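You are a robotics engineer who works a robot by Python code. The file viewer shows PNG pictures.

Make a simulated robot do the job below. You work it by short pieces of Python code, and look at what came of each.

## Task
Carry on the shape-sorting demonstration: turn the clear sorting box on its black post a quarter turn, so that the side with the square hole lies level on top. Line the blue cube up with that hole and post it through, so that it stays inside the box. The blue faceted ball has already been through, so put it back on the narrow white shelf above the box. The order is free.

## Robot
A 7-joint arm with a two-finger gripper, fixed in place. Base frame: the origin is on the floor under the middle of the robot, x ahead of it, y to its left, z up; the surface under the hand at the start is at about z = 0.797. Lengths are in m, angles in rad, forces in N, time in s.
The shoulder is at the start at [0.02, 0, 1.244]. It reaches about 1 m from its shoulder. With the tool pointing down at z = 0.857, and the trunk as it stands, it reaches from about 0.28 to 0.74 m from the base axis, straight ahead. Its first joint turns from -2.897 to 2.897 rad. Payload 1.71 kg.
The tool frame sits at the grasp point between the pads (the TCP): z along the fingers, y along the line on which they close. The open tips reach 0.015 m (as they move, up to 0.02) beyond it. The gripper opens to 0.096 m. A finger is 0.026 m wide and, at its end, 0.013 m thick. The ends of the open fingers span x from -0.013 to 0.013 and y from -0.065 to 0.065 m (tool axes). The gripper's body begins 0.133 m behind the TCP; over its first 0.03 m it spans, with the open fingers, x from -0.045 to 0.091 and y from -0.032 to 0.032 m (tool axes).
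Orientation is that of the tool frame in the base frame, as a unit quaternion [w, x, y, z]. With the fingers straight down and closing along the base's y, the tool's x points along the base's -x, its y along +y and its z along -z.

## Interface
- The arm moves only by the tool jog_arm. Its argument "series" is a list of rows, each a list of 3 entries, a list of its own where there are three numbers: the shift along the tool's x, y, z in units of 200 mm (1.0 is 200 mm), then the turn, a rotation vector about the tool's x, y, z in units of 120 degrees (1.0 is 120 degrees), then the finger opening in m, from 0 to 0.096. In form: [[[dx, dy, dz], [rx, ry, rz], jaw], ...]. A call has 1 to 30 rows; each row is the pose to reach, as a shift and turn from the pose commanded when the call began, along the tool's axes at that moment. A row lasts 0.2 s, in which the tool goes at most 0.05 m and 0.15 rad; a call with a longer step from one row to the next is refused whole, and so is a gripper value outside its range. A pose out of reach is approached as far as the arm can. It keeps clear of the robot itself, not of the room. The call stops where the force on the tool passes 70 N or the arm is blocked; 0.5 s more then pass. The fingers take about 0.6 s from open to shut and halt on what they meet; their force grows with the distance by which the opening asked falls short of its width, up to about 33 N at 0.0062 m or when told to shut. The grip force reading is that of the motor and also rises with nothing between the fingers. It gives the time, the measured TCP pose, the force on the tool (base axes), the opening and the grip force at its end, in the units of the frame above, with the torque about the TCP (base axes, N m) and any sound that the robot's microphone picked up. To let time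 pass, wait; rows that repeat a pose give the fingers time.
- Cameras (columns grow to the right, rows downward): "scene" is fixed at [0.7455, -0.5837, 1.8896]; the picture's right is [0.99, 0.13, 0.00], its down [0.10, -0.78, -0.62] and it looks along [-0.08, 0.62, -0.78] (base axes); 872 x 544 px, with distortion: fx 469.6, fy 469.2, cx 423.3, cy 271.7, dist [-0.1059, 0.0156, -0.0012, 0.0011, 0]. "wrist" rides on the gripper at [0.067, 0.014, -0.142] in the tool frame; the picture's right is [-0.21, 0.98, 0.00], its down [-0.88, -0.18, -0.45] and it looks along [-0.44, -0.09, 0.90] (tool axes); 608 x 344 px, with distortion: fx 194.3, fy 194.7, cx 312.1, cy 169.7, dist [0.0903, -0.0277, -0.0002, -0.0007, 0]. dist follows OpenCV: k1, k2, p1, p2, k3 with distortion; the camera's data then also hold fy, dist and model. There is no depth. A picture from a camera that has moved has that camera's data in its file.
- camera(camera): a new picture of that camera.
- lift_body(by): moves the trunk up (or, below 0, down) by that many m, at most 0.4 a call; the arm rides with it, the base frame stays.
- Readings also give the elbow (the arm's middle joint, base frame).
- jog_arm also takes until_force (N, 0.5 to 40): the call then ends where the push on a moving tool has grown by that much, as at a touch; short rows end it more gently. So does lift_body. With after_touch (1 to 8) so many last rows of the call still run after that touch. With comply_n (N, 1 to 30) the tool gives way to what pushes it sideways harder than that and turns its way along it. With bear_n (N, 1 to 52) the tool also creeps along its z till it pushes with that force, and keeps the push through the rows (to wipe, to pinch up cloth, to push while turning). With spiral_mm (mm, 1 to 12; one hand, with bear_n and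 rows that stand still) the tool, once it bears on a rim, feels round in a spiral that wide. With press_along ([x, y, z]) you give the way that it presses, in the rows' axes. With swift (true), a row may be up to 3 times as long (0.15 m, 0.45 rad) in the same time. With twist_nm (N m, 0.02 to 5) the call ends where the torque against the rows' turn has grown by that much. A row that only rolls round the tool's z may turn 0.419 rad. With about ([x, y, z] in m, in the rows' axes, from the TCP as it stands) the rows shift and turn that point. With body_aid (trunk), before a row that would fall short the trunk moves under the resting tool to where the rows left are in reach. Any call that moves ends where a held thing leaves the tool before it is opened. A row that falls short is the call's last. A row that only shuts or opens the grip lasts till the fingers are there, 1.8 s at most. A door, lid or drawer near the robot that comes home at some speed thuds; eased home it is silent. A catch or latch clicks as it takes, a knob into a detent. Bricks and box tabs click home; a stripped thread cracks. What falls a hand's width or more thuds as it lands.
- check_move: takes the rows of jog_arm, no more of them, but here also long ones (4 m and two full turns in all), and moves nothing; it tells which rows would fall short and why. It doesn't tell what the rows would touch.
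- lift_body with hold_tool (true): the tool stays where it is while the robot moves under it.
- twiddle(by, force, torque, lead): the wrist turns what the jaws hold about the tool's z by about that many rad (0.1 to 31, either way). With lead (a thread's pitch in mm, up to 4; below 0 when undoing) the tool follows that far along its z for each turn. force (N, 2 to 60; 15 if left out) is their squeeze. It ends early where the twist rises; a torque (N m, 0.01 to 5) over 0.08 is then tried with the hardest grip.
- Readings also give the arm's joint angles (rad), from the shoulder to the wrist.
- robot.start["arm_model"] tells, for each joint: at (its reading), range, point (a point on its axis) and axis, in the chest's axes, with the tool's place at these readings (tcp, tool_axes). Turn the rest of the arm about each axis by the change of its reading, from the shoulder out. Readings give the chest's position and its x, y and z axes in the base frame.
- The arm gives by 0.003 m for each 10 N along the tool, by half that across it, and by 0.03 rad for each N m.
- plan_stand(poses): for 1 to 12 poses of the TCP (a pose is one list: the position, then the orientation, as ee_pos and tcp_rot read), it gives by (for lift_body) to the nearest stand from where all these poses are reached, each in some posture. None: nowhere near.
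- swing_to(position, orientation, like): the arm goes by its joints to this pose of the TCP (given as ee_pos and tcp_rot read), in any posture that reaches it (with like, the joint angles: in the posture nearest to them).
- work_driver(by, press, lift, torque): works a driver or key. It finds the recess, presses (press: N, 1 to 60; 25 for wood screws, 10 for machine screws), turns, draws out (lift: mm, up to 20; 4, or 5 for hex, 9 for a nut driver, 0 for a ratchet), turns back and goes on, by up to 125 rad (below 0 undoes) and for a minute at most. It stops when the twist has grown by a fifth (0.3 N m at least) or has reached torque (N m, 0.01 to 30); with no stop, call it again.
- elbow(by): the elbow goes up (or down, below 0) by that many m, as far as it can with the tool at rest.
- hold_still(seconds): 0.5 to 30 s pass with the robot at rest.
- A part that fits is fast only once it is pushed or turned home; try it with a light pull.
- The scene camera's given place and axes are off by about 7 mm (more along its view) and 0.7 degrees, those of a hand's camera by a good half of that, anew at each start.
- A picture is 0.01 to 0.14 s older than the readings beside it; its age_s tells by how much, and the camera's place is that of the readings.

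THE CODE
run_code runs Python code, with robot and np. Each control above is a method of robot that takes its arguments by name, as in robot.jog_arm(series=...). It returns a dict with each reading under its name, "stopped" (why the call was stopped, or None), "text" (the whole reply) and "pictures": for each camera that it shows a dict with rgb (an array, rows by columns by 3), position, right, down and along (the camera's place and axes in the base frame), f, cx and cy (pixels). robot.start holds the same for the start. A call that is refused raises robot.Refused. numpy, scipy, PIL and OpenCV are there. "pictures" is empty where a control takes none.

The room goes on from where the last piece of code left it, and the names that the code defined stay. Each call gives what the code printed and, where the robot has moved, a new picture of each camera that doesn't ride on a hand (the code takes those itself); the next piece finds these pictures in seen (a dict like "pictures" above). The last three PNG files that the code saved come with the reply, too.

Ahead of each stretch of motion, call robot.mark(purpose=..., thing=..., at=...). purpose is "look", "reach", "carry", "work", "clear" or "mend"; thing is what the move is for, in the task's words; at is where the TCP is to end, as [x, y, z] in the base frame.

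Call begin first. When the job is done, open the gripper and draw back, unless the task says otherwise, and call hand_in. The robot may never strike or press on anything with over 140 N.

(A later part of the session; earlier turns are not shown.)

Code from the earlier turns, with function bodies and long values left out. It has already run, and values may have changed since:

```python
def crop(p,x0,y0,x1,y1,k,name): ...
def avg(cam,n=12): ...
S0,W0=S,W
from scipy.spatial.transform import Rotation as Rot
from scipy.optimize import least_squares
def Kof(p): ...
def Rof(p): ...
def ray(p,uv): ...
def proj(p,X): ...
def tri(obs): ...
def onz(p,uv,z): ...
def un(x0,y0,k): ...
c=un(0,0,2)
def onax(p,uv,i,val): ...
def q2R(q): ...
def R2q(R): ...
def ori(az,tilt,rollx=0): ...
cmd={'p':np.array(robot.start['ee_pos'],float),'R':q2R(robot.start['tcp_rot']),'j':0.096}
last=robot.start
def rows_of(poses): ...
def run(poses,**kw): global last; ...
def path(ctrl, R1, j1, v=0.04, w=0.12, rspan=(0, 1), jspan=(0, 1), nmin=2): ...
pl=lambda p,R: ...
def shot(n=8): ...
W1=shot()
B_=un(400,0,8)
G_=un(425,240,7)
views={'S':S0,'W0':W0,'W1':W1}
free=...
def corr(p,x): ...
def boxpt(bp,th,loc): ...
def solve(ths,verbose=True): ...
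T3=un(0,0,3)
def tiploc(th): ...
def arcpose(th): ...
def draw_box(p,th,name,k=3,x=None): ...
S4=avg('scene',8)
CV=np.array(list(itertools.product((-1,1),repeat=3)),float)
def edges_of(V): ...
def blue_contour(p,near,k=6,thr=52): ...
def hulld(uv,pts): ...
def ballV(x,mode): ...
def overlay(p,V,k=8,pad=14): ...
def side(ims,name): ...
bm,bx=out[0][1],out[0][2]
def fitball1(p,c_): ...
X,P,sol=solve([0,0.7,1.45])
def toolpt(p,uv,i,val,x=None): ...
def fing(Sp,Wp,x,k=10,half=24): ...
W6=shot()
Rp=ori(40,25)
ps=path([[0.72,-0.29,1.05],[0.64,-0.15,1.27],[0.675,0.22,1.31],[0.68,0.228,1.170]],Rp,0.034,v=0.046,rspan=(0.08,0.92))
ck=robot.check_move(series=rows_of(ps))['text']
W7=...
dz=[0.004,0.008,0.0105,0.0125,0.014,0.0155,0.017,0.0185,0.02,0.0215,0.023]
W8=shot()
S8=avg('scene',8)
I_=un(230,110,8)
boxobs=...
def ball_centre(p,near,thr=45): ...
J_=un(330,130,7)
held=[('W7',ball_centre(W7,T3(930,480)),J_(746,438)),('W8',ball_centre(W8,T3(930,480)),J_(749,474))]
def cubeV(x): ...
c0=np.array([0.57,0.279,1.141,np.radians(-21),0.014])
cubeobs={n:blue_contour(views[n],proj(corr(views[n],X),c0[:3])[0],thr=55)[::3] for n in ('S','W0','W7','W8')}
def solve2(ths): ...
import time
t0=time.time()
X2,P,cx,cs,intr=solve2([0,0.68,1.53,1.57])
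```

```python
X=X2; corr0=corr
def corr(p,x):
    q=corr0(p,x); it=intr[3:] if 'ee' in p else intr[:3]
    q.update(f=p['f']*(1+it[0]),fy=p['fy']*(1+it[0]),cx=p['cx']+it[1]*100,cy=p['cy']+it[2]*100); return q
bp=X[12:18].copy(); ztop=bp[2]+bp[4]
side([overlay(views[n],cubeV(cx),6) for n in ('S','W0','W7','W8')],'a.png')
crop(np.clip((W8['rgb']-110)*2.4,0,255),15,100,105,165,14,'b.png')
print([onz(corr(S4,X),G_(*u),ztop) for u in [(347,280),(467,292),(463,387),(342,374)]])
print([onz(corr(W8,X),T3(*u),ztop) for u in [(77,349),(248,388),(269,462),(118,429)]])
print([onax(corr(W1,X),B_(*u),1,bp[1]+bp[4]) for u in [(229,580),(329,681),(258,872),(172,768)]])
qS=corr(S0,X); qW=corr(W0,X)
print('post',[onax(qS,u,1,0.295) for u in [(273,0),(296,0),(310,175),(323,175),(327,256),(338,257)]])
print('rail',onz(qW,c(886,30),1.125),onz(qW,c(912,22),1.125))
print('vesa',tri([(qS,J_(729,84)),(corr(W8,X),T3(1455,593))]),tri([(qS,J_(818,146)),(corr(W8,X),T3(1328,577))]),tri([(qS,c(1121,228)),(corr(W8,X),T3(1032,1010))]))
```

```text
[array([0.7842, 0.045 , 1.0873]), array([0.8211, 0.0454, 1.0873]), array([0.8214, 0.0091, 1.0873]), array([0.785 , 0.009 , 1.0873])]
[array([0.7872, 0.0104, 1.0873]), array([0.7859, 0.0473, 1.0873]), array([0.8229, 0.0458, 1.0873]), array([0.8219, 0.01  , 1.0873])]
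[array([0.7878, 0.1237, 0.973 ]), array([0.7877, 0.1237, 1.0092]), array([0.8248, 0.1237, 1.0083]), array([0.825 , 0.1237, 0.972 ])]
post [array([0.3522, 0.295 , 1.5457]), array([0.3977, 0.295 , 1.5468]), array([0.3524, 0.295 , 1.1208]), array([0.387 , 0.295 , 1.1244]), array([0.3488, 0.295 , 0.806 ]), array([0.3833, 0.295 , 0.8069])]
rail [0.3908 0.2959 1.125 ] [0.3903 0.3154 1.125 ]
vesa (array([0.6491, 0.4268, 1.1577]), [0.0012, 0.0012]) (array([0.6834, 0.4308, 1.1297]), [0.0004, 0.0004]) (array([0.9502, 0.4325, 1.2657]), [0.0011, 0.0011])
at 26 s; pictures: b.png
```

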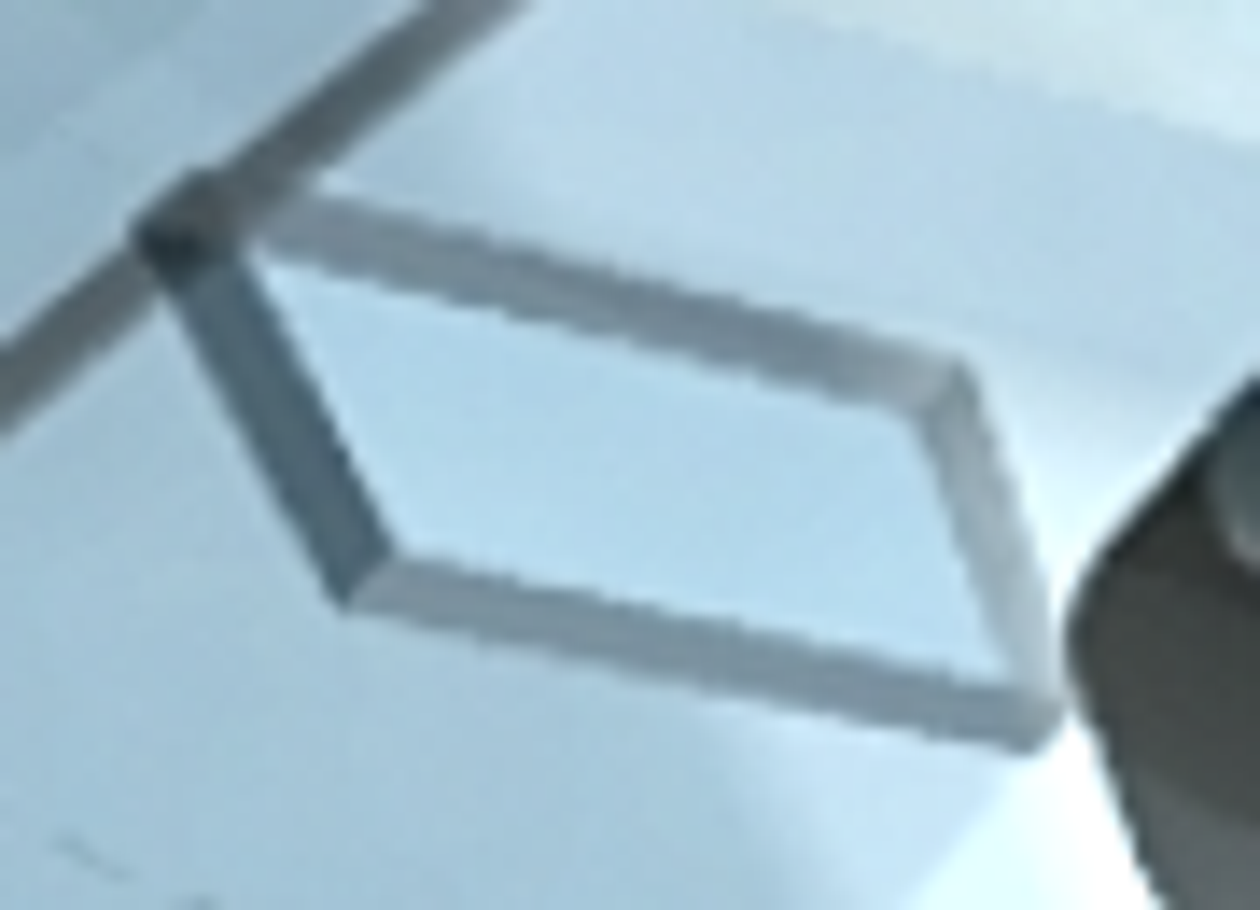

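```python
dp=Rp.apply([0,0,1]); p0=cmd['p'].copy()
ps=[(p0,Rp,0.052),(p0-0.001*dp,Rp,0.064)]+[(p0-t*dp,Rp,0.064) for t in (0.008,0.026,0.046,0.058)]
robot.mark(purpose='clear',thing='blue faceted ball',at=list(map(float,ps[-1][0])))
r=run(ps)
Rc=ori(68.7,25); dc=Rc.apply([0,0,1]); gc=np.array([cx[0],cx[1],1.1465])-0.008*dc
ps=path([[0.62,0.22,1.235],gc-0.09*dc,gc-0.06*dc,gc],Rc,0.056,v=0.03,rspan=(0,0.7),jspan=(0.2,0.3))
for p in ps: print(p[0])
ck=robot.check_move(series=rows_of(ps))['text']; print(ck)
if ck.startswith('every') and not r['stopped']:
    robot.mark(purpose='reach',thing='blue cube',at=list(map(float,gc)))
    r=run(ps)
W9=shot(); S9=avg('scene',8)
crop(W9,0,0,608,344,3,'a.png'); crop(S9,330,130,500,250,7,'b.png')
```

```text
t: 28.0
ee_pos: [0.6611, 0.2115, 1.2042]
tcp_rot: [0.203, -0.334, 0.917, 0.075]
ft_force: [0.7, 0.1, 0.7]
torque: [0.0, 0.02, -0.02]
width: 0.0636
grip_force: 0.0
joint angles: [-0.044, 0.546, 0.321, 1.536, 0.003, 0.663, -0.419]
elbow: [0.2594, 0.021, 1.5681]
joints allow a turn about the tool's z of: [4.014, -3.316]
trunk travel left (down, up): [-0.323, 0.063]
chest position: [0.0205, 0.0011, 1.243]
chest axes: [[0.9999, 0.0, -0.0168], [0.0, 1.0, -0.0001], [0.0168, 0.0001, 0.9999]]
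stopped: None  err [ 0.0018  0.0011 -0.0019] [0.0891 0.0674 0.0511]
[0.6536 0.2119 1.2099]
[0.6351 0.2168 1.219 ]
[0.6089 0.2249 1.2254]
[0.5833 0.2358 1.2225]
[0.5678 0.2498 1.2046]
[0.5669 0.2623 1.1794]
[0.5697 0.2708 1.1602]
[0.5708 0.2736 1.1538]
every row is in reach
t: 30.1
ee_pos: [0.5717, 0.2753, 1.1513]
tcp_rot: [0.18, -0.551, 0.806, 0.121]
ft_force: [0.0, 0.5, -0.4]
torque: [0.01, -0.01, 0.01]
width: 0.0555
grip_force: 0.0
joint angles: [0.051, 0.572, 0.553, 1.737, 0.031, 0.581, -0.846]
elbow: [0.2644, 0.008, 1.5632]
joints allow a turn about the tool's z of: [4.538, -2.967]
trunk travel left (down, up): [-0.323, 0.063]
chest position: [0.0203, 0.0011, 1.243]
chest axes: [[0.9999, 0.0, -0.0167], [0.0, 1.0, 0.0], [0.0167, 0.0, 0.9999]]
stopped: None  err [ 0.0009  0.0017 -0.0025] [-0.0236 -0.1942 -0.0272]
at 30 s; pictures: scene, a.png, b.png
```

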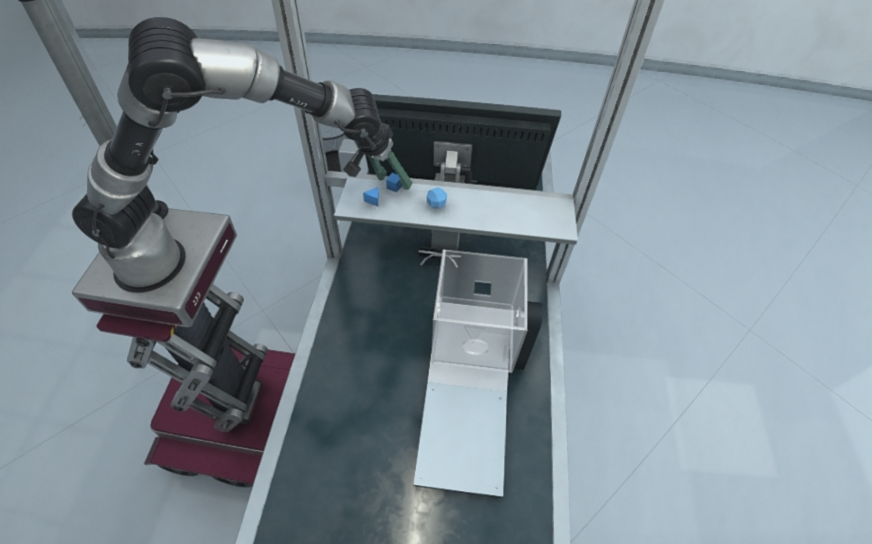

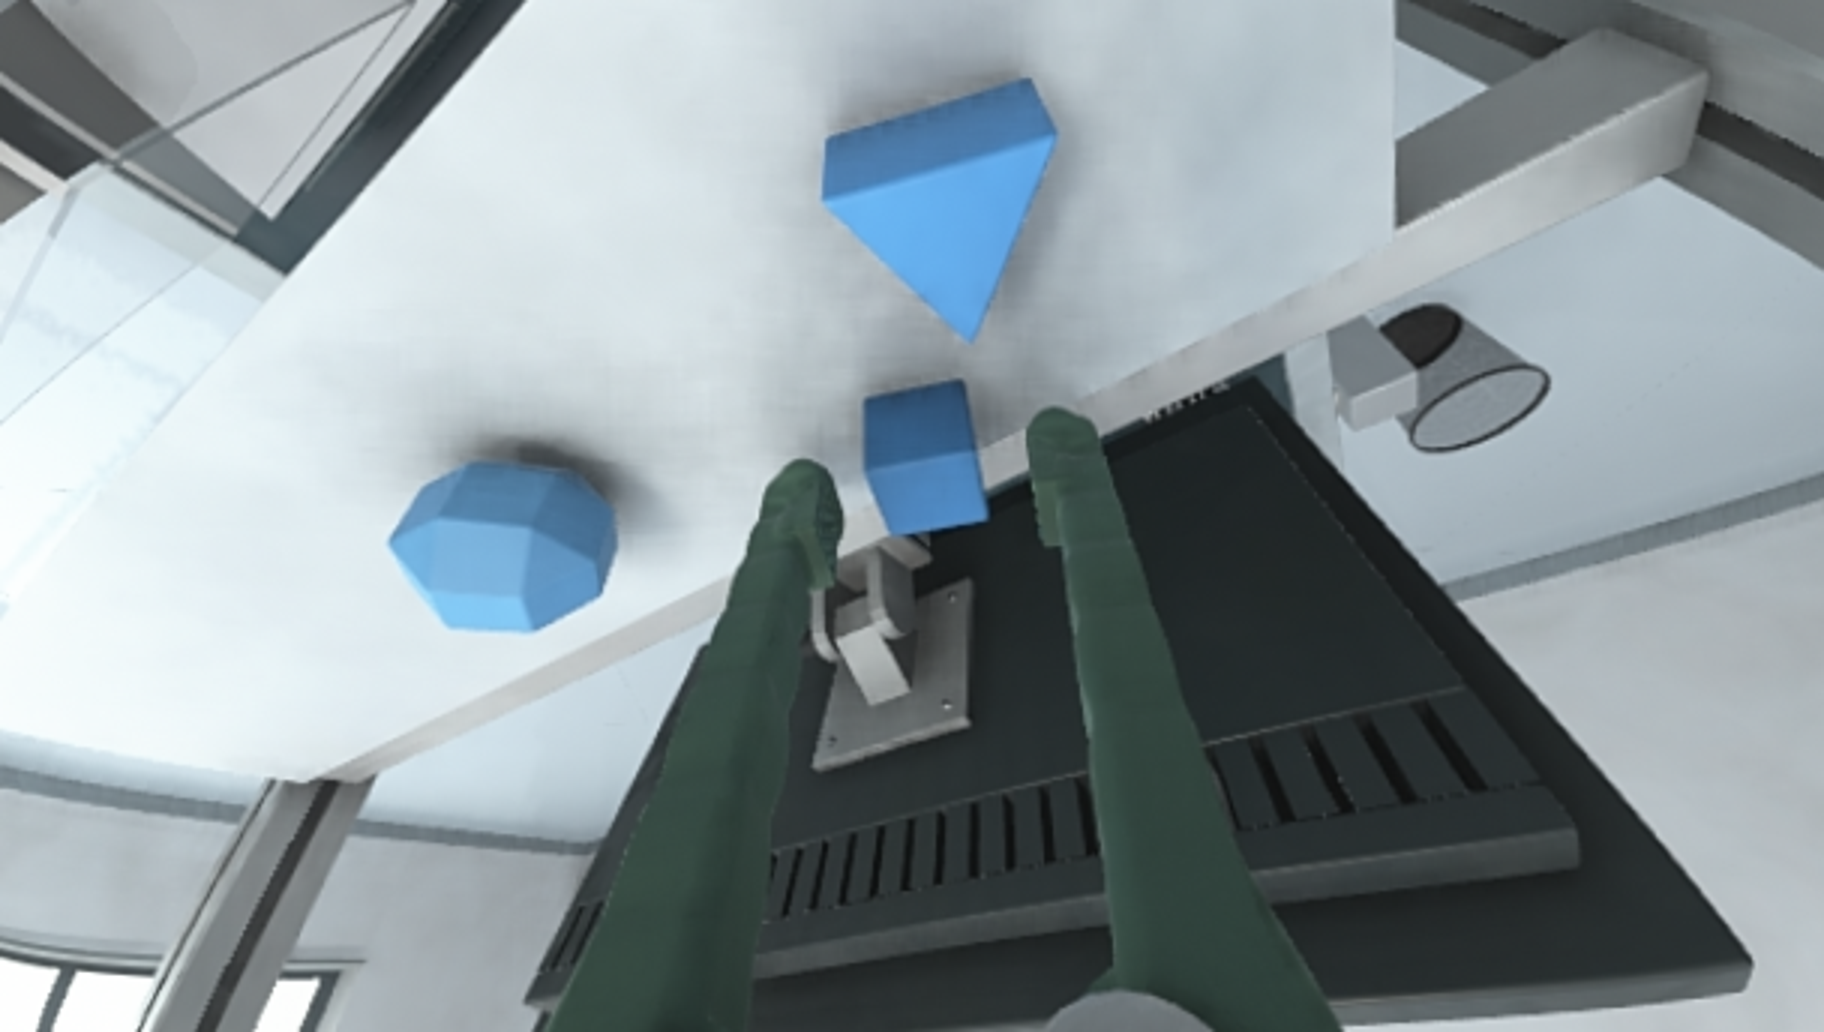

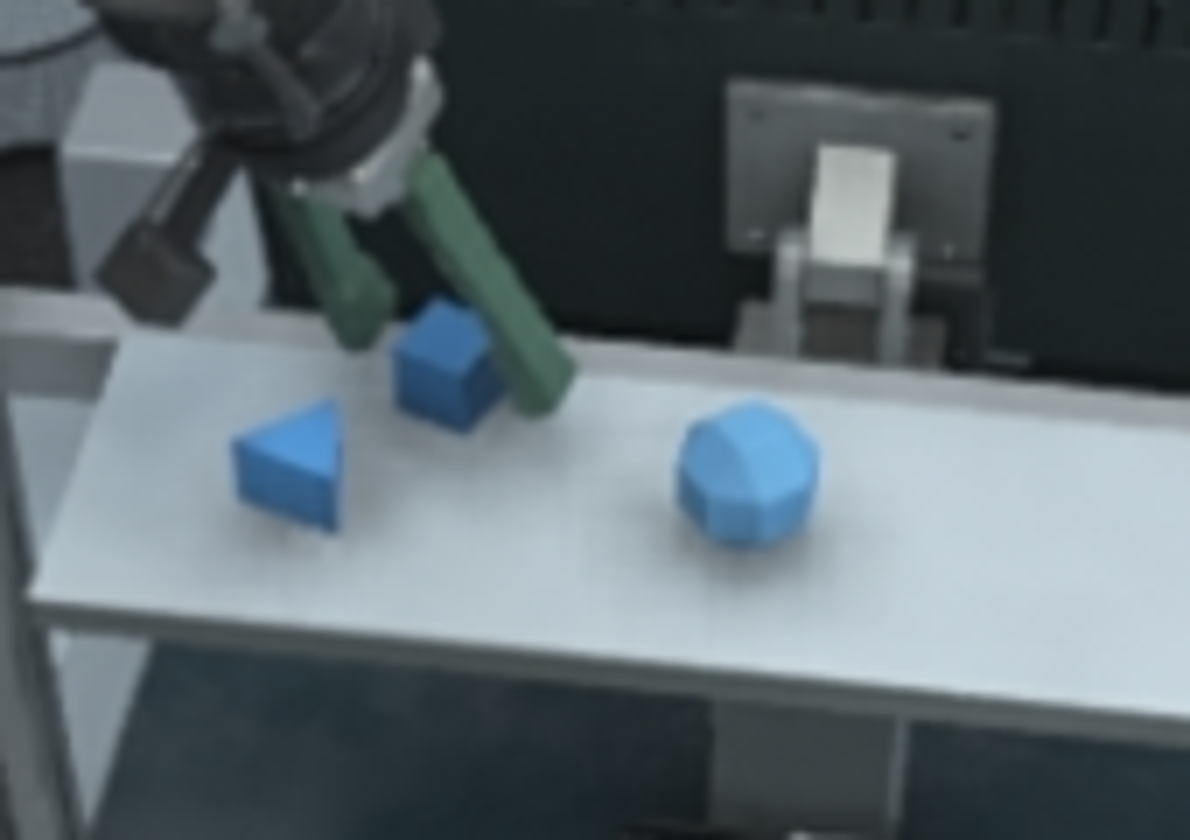

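```python
def fitcube(p,x0,thr=48):
    q=corr(p,X); c_=blue_contour(p,proj(q,x0[:3])[0],thr=thr)
    s=least_squares(lambda x:np.r_[hulld(proj(q,cubeV(np.r_[x,cx[4]])),c_),(x[2]-x0[2])/0.0007],x0[:4],x_scale=[.01,.01,.01,.3],loss='soft_l1',f_scale=.5); return np.r_[s.x,cx[4]]
c9=fitcube(W9,cx); print(c9,np.degrees(c9[3]))
want=np.array([c9[0],c9[1],1.146])-0.008*dc; dv=want-W9['ee']; print('dv',dv)
if np.linalg.norm(dv)<0.006:
    pg=cmd['p']+dv
    robot.mark(purpose='reach',thing='blue cube',at=list(map(float,want)))
    r=run([(pg,Rc,0.04),(pg,Rc,0.018)])
W10=shot(); S10=avg('scene',8)
side([overlay(W9,cubeV(c9),7,25),overlay(W10,cubeV(c9),7,25)],'a.png'); crop(S10,360,150,430,215,14,'b.png')
```

```text
[ 0.5722  0.275   1.1399 -0.3552  0.0142] -20.349168465475163
dv [-0.0007 -0.0035  0.002 ]
t: 30.7
ee_pos: [0.5719, 0.2718, 1.1548]
tcp_rot: [0.18, -0.551, 0.806, 0.12]
ft_force: [-0.6, -0.5, -0.1]
torque: [-0.02, 0.03, -0.01]
width: 0.0301
grip_force: 32.9
joint angles: [0.059, 0.567, 0.557, 1.737, 0.035, 0.588, -0.852]
elbow: [0.2635, 0.0042, 1.5659]
joints allow a turn about the tool's z of: [4.538, -2.967]
trunk travel left (down, up): [-0.323, 0.063]
chest position: [0.0205, 0.0011, 1.243]
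chest axes: [[0.9999, 0.0, -0.0168], [0.0, 1.0, -0.0001], [0.0168, 0.0001, 0.9999]]
stopped: None  err [ 0.0018  0.0017 -0.0009] [-0.116  -0.2573 -0.0477]
at 31 s; pictures: scene, a.png, b.png
```

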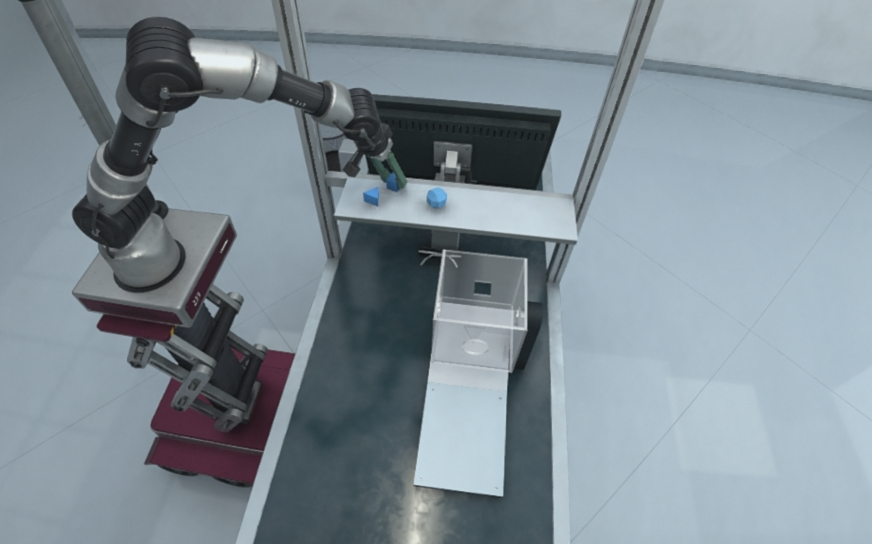

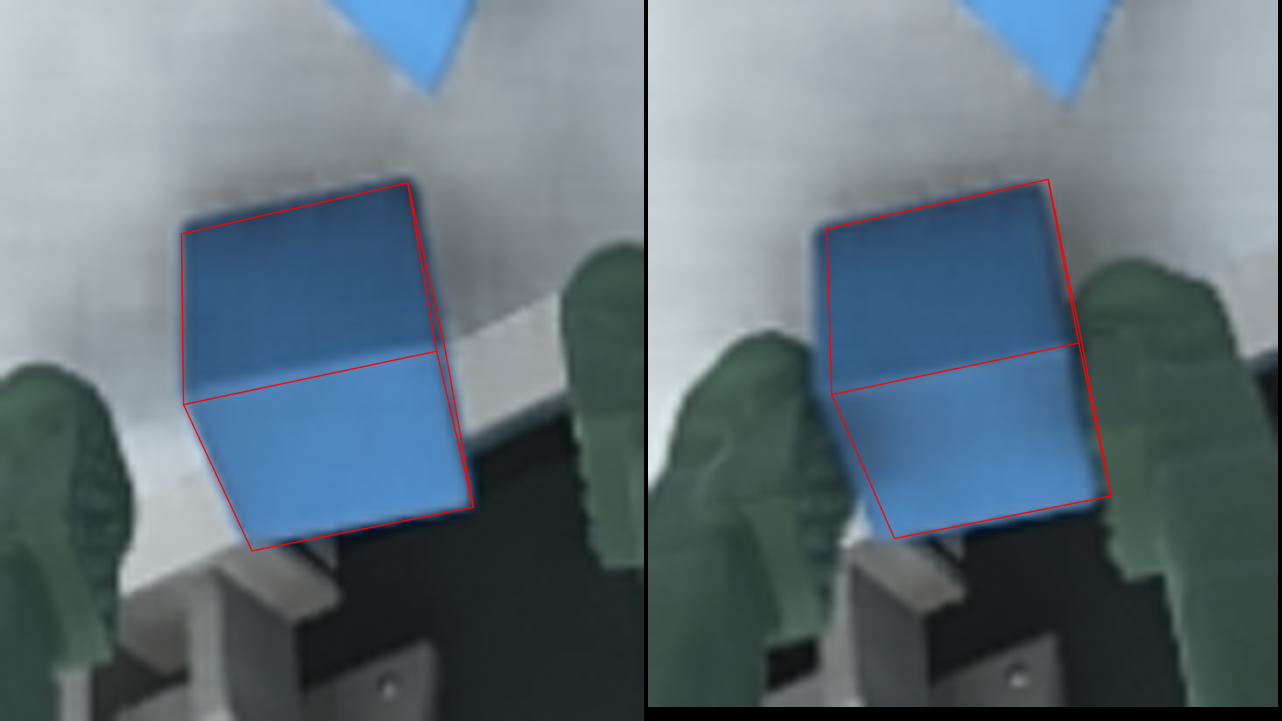

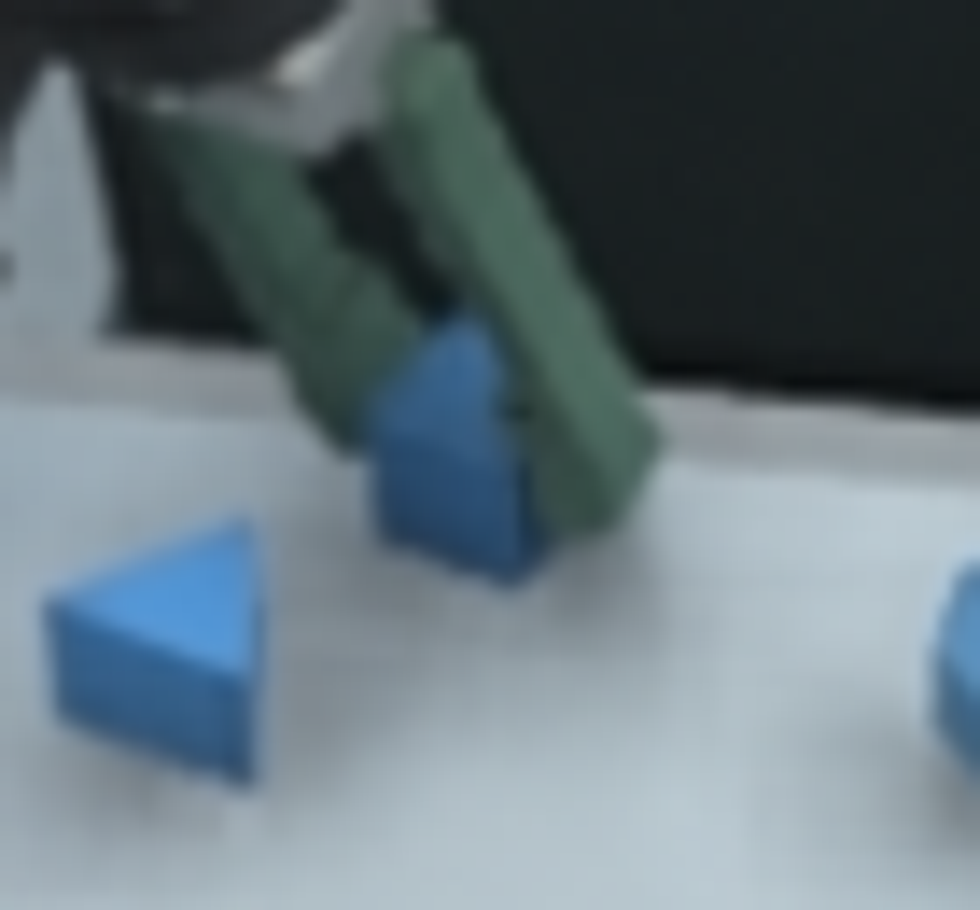

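```python
off=np.array([0.0013,0.0014,-0.0016])
Rh=ori(0,25); tgt=np.array([0.8003,0.028,1.127])
ps=path([[0.57,0.26,1.26],[0.67,0.10,1.26],[0.795,0.028,1.22],tgt-off],Rh,0.018,v=0.04,w=0.125,rspan=(0.06,0.92))
for p in ps: print(p[0])
ck=robot.check_move(series=rows_of(ps))['text']; print(ck)
if ck.startswith('every'):
    robot.mark(purpose='carry',thing='blue cube',at=[0.8003,0.028,1.11])
    r=run(ps)
W11=shot(); S11=avg('scene',8)
crop(W11,0,0,608,344,3,'a.png'); crop(S11,450,245,520,315,14,'b.png'); crop(W11,260,95,360,195,10,'c.png')
```

```text
[0.5702 0.2695 1.1607]
[0.5715 0.2659 1.1752]
[0.5778 0.2545 1.1965]
[0.5929 0.2313 1.2173]
[0.6137 0.2028 1.2302]
[0.637  0.1739 1.2362]
[0.6617 0.1455 1.237 ]
[0.6875 0.1184 1.2335]
[0.7139 0.0927 1.2258]
[0.7405 0.0692 1.2133]
[0.766  0.0488 1.1948]
[0.7862 0.0344 1.1705]
[0.7959 0.0283 1.1483]
[0.7986 0.0268 1.1336]
[0.799  0.0266 1.1286]
every row is in reach
t: 34.2
ee_pos: [0.7998, 0.0274, 1.1274]
tcp_rot: [0.217, -0.002, 0.976, -0.001]
ft_force: [0.5, -0.5, 0.0]
torque: [0.01, 0.0, 0.0]
width: 0.0301
grip_force: 32.8
joint angles: [-0.045, 0.85, -0.005, 1.164, -0.021, 0.675, 0.051]
elbow: [0.3484, 0.0126, 1.4798]
joints allow a turn about the tool's z of: [3.491, -3.491]
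trunk travel left (down, up): [-0.323, 0.063]
chest position: [0.0202, 0.0009, 1.243]
chest axes: [[0.9999, 0.0, -0.0166], [0.0, 1.0, 0.0001], [0.0166, -0.0001, 0.9999]]
stopped: None  err [ 0.0008  0.0008 -0.0012] [-0.1615 -0.07    0.199 ]
at 34 s; pictures: scene, a.png, b.png, c.png
```

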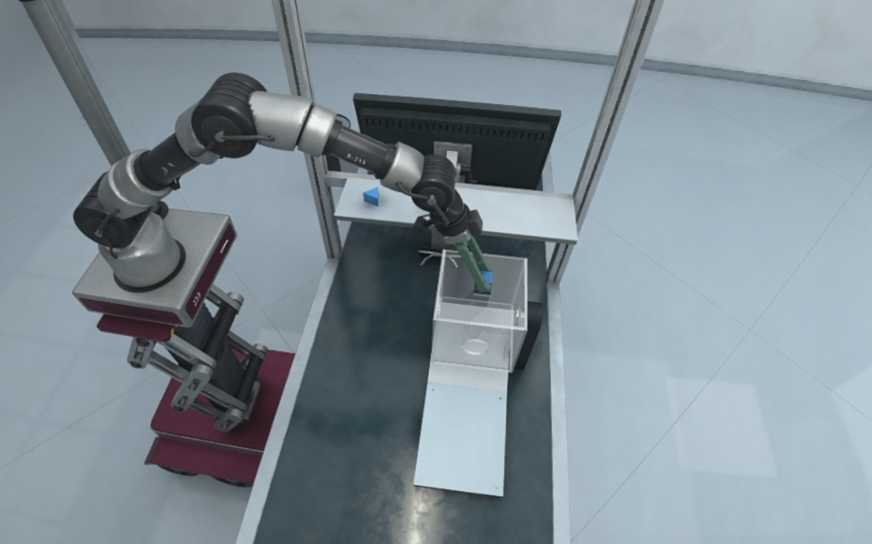

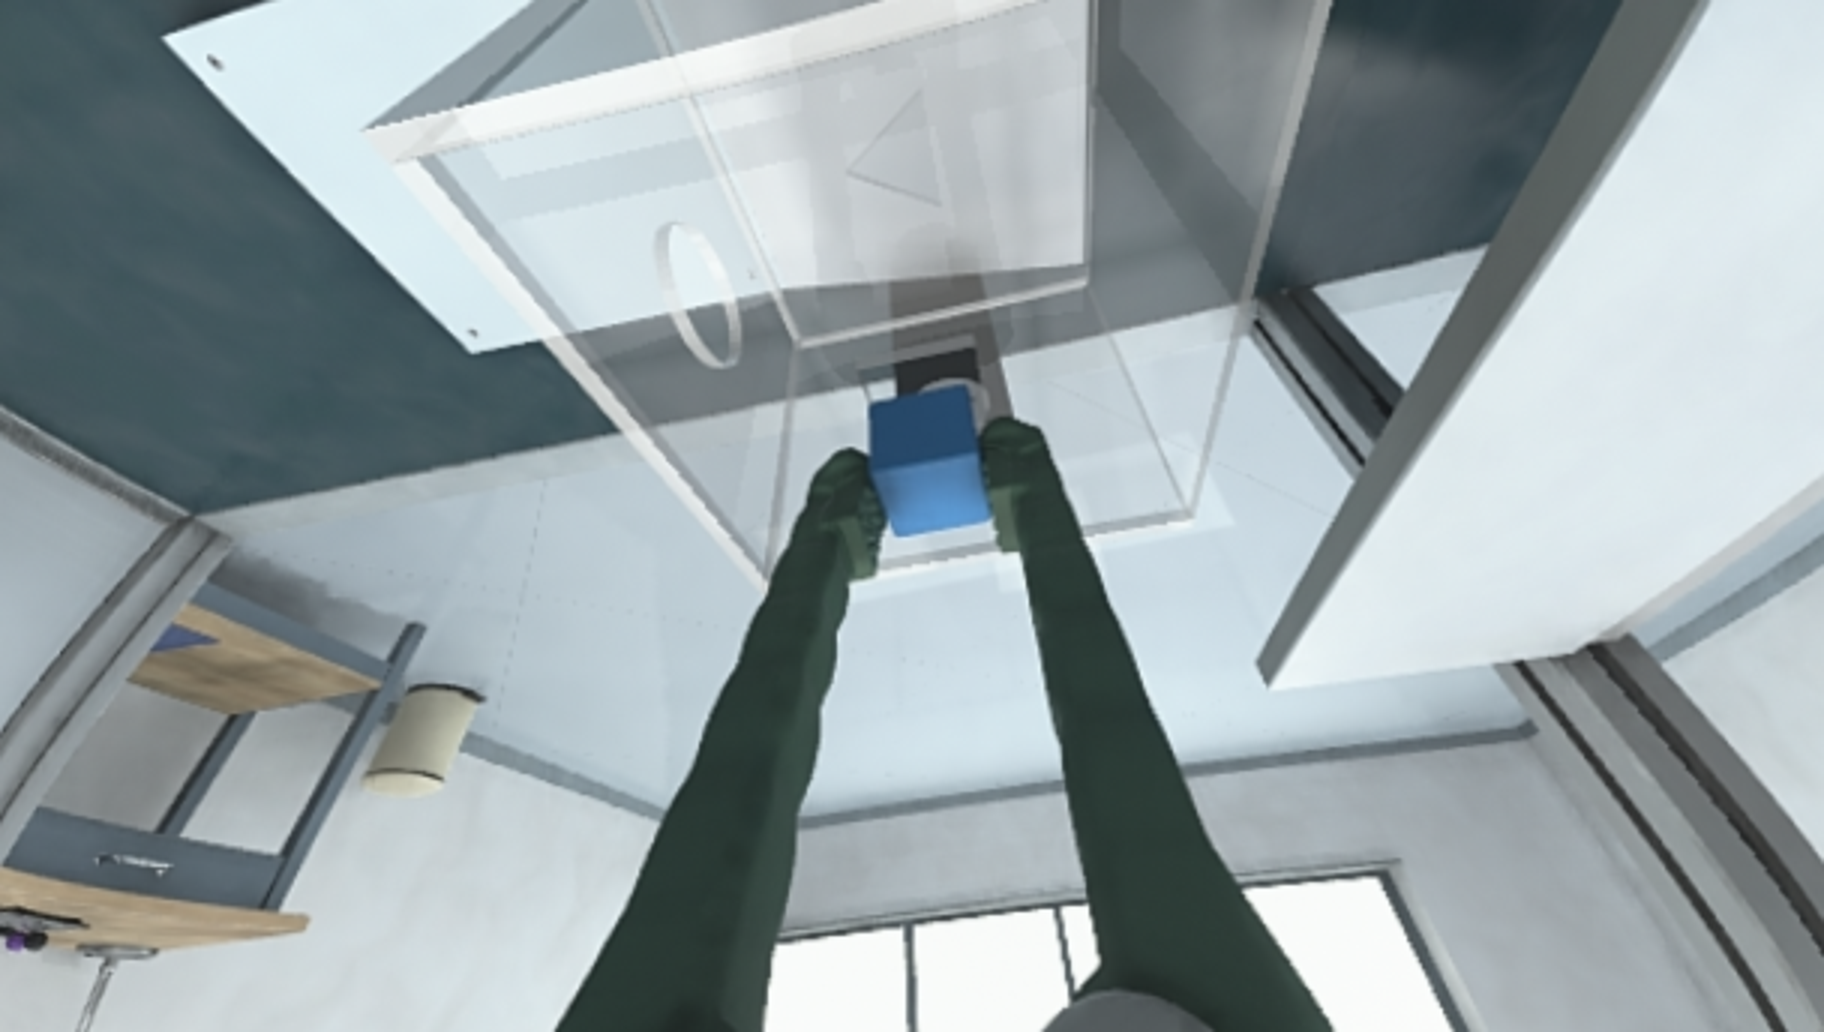

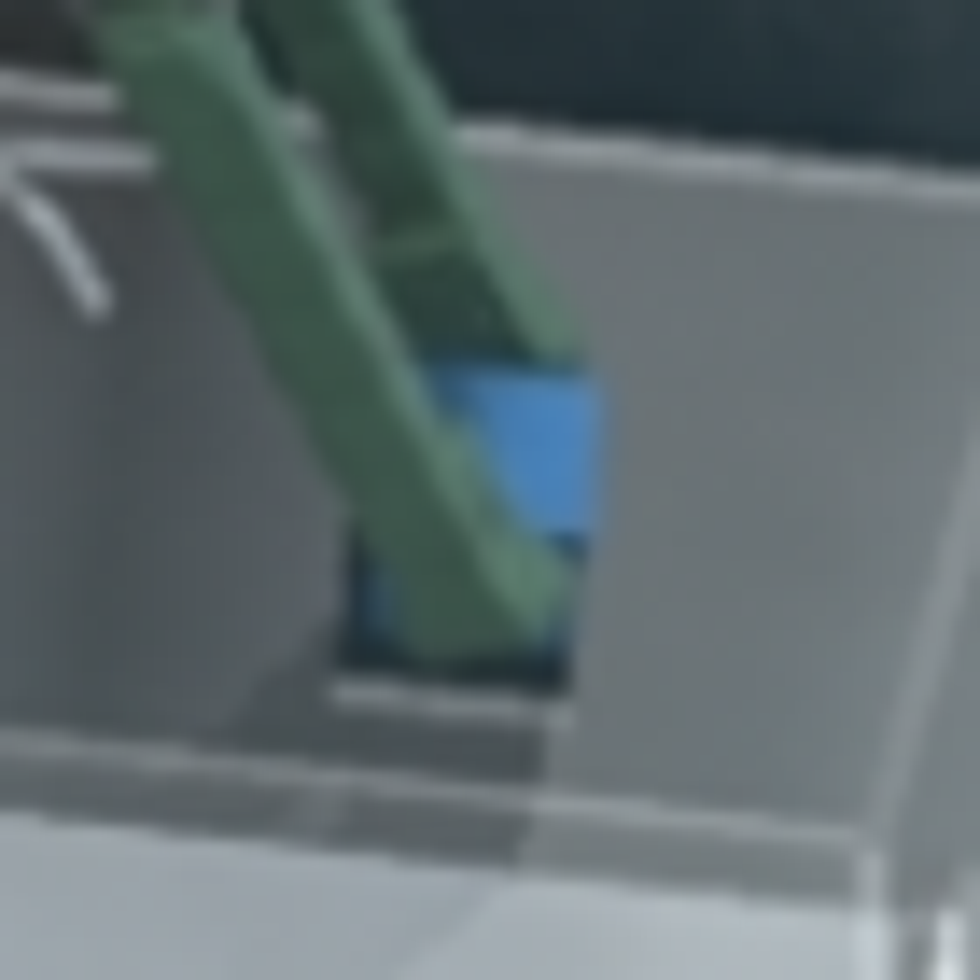

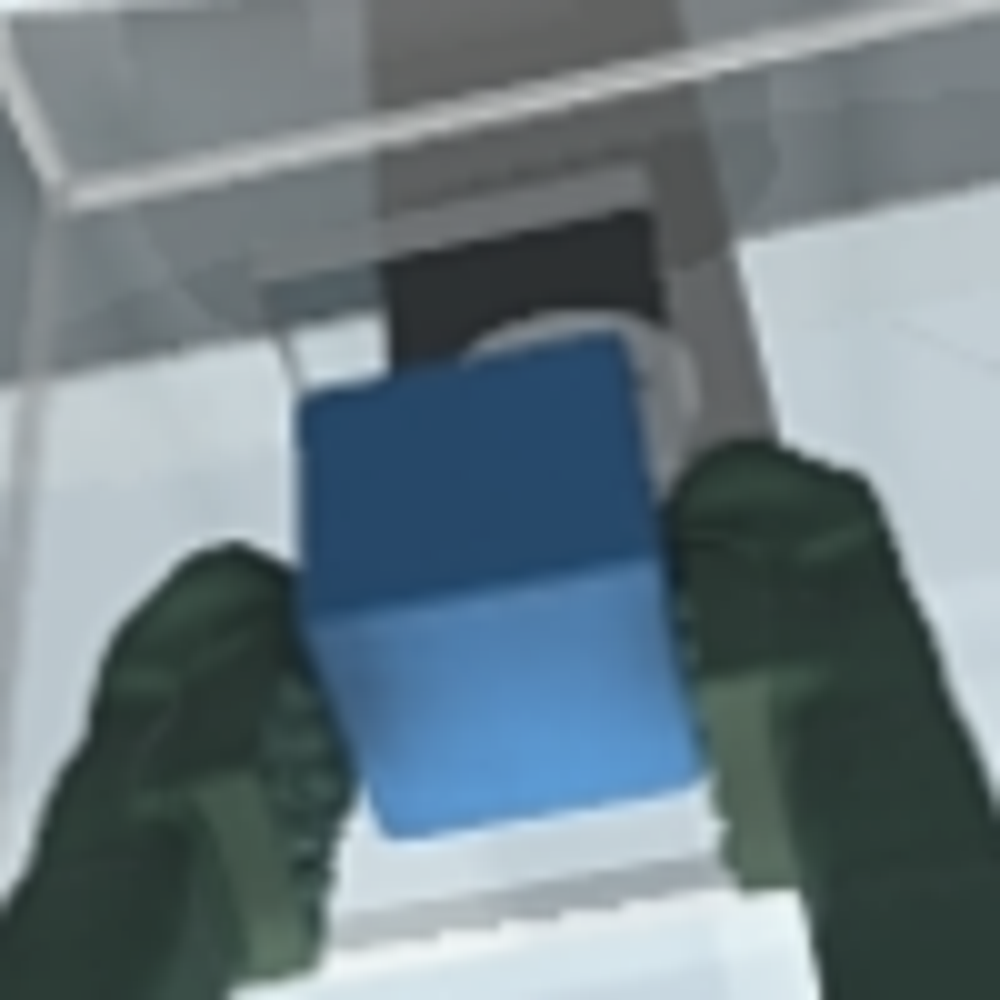

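```python
K_=un(260,95,10); L_=un(450,245,14); q=corr(W11,X); qs_=corr(S11,X)
zc=1.1399+W11['ee'][2]-W10['ee'][2]; h=0.0147
print('zc',zc)
print('hole near edge (wrist)',[onz(q,K_(*u),ztop) for u in [(254,288),(652,207)]])
print('cube bottom near edge (wrist)',[onz(q,K_(*u),zc-h) for u in [(297,396),(624,327)]])
print('cube top (wrist)',[onz(q,K_(*u),zc+h) for u in [(300,626),(660,552),(707,780),(385,843)]])
print('box corners (wrist)',[onz(q,T3(*u),ztop) for u in [(360,129),(1192,519)]])
print('cube top (scene)',[onz(qs_,L_(*u),zc+h) for u in [(606,374),(598,536),(420,358)]])
print('hole (scene)',[onz(qs_,L_(*u),ztop) for u in [(334,680),(576,704)]])
print(tri([(qs_,L_(606,374)),(q,K_(707,780))]),tri([(qs_,L_(598,536)),(q,K_(385,843))]),tri([(qs_,L_(334,680)),(q,K_(254,288))]))
```

```text
zc 1.1124999999999996
hole near edge (wrist) [array([0.7828, 0.0097, 1.0873]), array([0.7833, 0.0453, 1.0873])]
cube bottom near edge (wrist) [array([0.7869, 0.0123, 1.0978]), array([0.7868, 0.0411, 1.0978])]
cube top (wrist) [array([0.7845, 0.0128, 1.1272]), array([0.7842, 0.0407, 1.1272]), array([0.8127, 0.0409, 1.1272]), array([0.8132, 0.0122, 1.1272])]
box corners (wrist) [array([ 0.7064, -0.065 ,  1.0873]), array([0.8896, 0.1213, 1.0873])]
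cube top (scene) [array([0.8197, 0.0408, 1.1272]), array([0.8197, 0.0103, 1.1272]), array([0.7921, 0.04  , 1.1272])]
hole (scene) [array([0.785 , 0.0087, 1.0873]), array([0.8214, 0.0091, 1.0873])]
(array([0.8192, 0.0419, 1.1237]), [0.0015, 0.0015]) (array([0.8193, 0.0118, 1.1236]), [0.0012, 0.0012]) (array([0.7847, 0.0096, 1.0855]), [0.0006, 0.0006])
at 34 s; pictures: none, as the robot has not moved
```

```python
p0=cmd['p']+np.array([-0.001,0.0008,0])
r=run([(p0-[0,0,d_],Rh,0.018) for d_ in (0.003,0.0065,0.009,0.0115,0.014,0.016,0.0175)],until_force=2.5)
W12=shot(); S12=avg('scene',8)
crop(S12,450,245,520,315,14,'b.png'); crop(W12,260,95,360,195,10,'c.png')
```

```text
t: 36.0
ee_pos: [0.7991, 0.0296, 1.1105]
tcp_rot: [0.217, -0.002, 0.976, -0.001]
ft_force: [1.3, -0.4, -0.5]
torque: [-0.01, -0.02, -0.03]
width: 0.0301
grip_force: 33.3
joint angles: [-0.047, 0.864, -0.007, 1.187, -0.021, 0.639, 0.054]
elbow: [0.3518, 0.016, 1.4768]
joints allow a turn about the tool's z of: [3.491, -3.491]
trunk travel left (down, up): [-0.323, 0.063]
chest position: [0.0205, 0.0012, 1.243]
chest axes: [[0.9999, 0.0, -0.0168], [0.0, 1.0, -0.0001], [0.0168, 0.0001, 0.9999]]
stopped: None  err [ 0.0011  0.0022 -0.0006] [-0.1615 -0.07    0.199 ]
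at 36 s; pictures: scene, b.png, c.png
```

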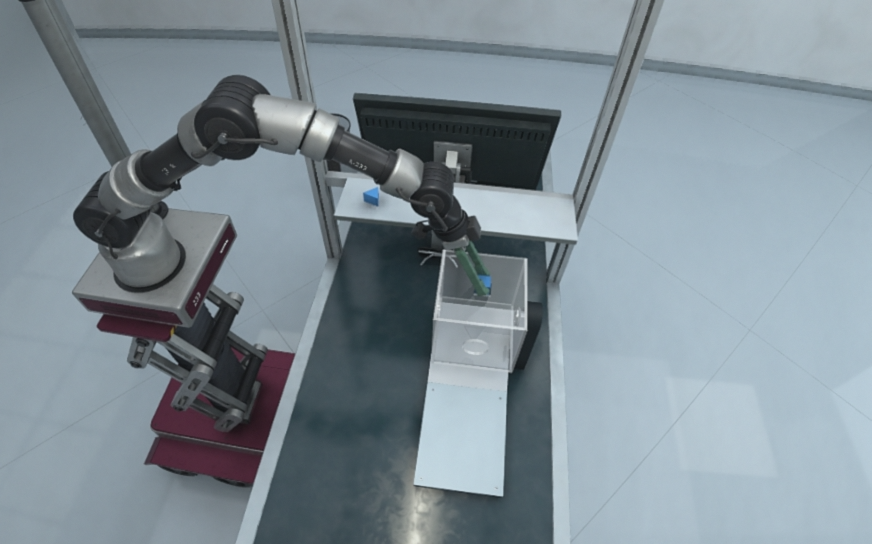

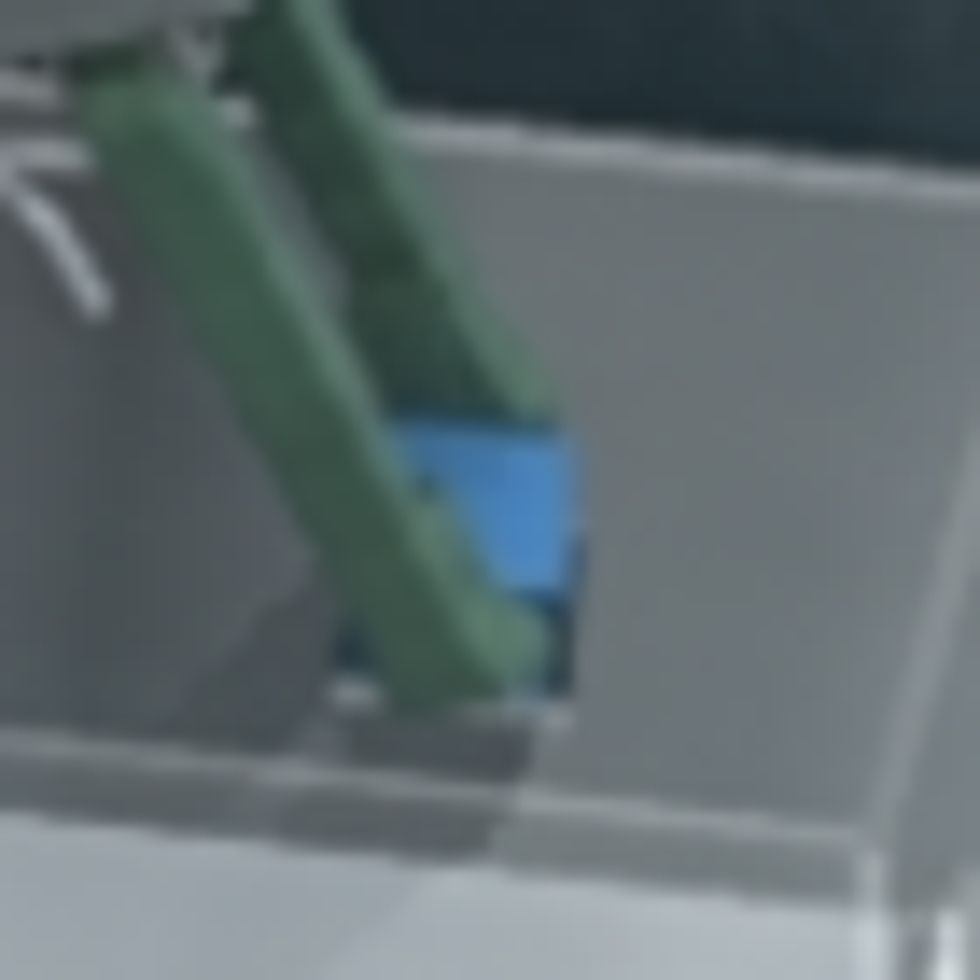

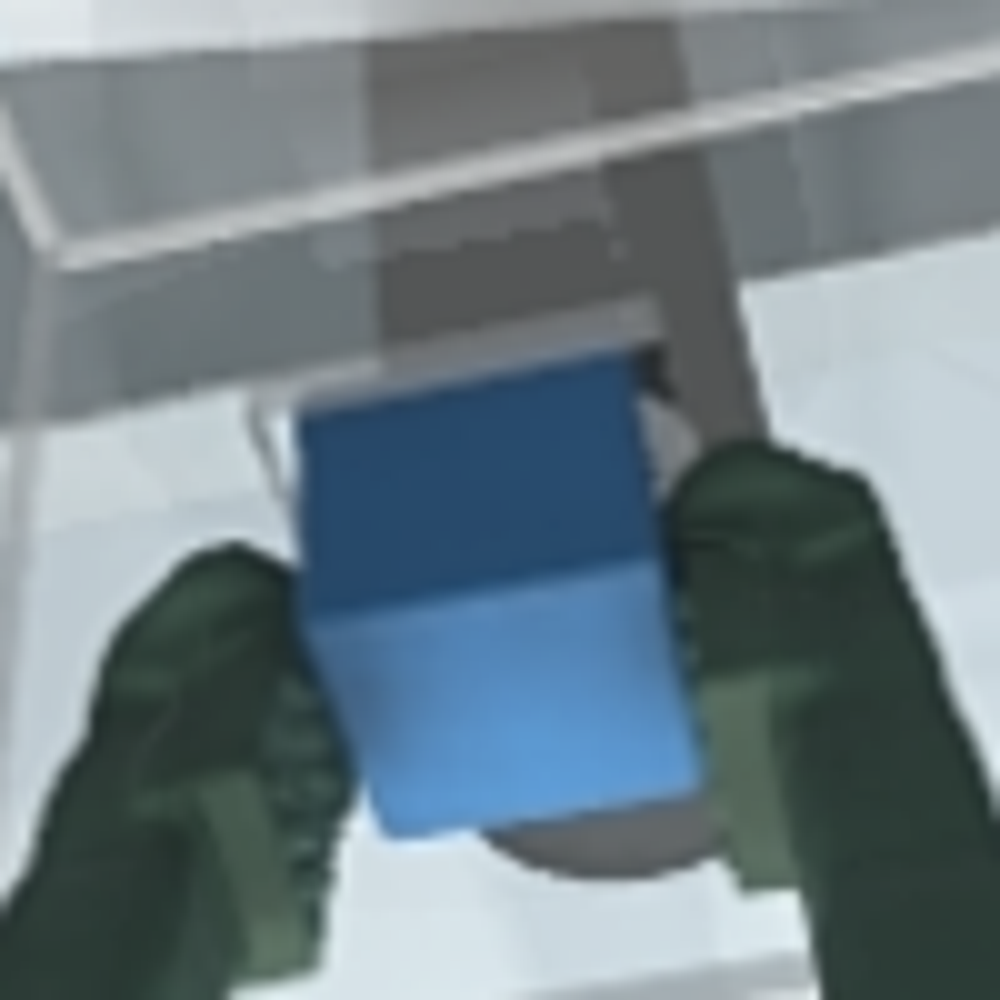

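```python
robot.mark(purpose='clear',thing='blue cube',at=list(map(float,last['ee_pos'])))
r=run([(cmd['p'].copy(),Rh,0.05)])
W13=shot(); S13=avg('scene',8)
crop(W13,0,0,608,344,3,'a.png'); crop(S13,425,240,550,390,7,'b.png')
```

```text
t: 36.6
ee_pos: [0.7994, 0.0291, 1.1105]
tcp_rot: [0.215, 0.003, 0.977, -0.001]
ft_force: [0.1, -0.1, -0.3]
mean force: [0.27, -0.12, -0.05]
torque: [-0.02, -0.02, 0.01]
width: 0.0494
grip_force: 0.1
joint angles: [-0.052, 0.866, -0.012, 1.183, -0.021, 0.644, 0.065]
elbow: [0.3501, 0.0137, 1.476]
joints allow a turn about the tool's z of: [3.491, -3.491]
trunk travel left (down, up): [-0.323, 0.063]
chest position: [0.0204, 0.001, 1.243]
chest axes: [[0.9999, 0.0, -0.0167], [0.0, 1.0, 0.0], [0.0167, 0.0, 0.9999]]
heard: thud
stopped: None  err [ 0.0014  0.0017 -0.0006] [-0.0375  0.1784 -0.3603]
at 37 s; pictures: scene, a.png, b.png
```

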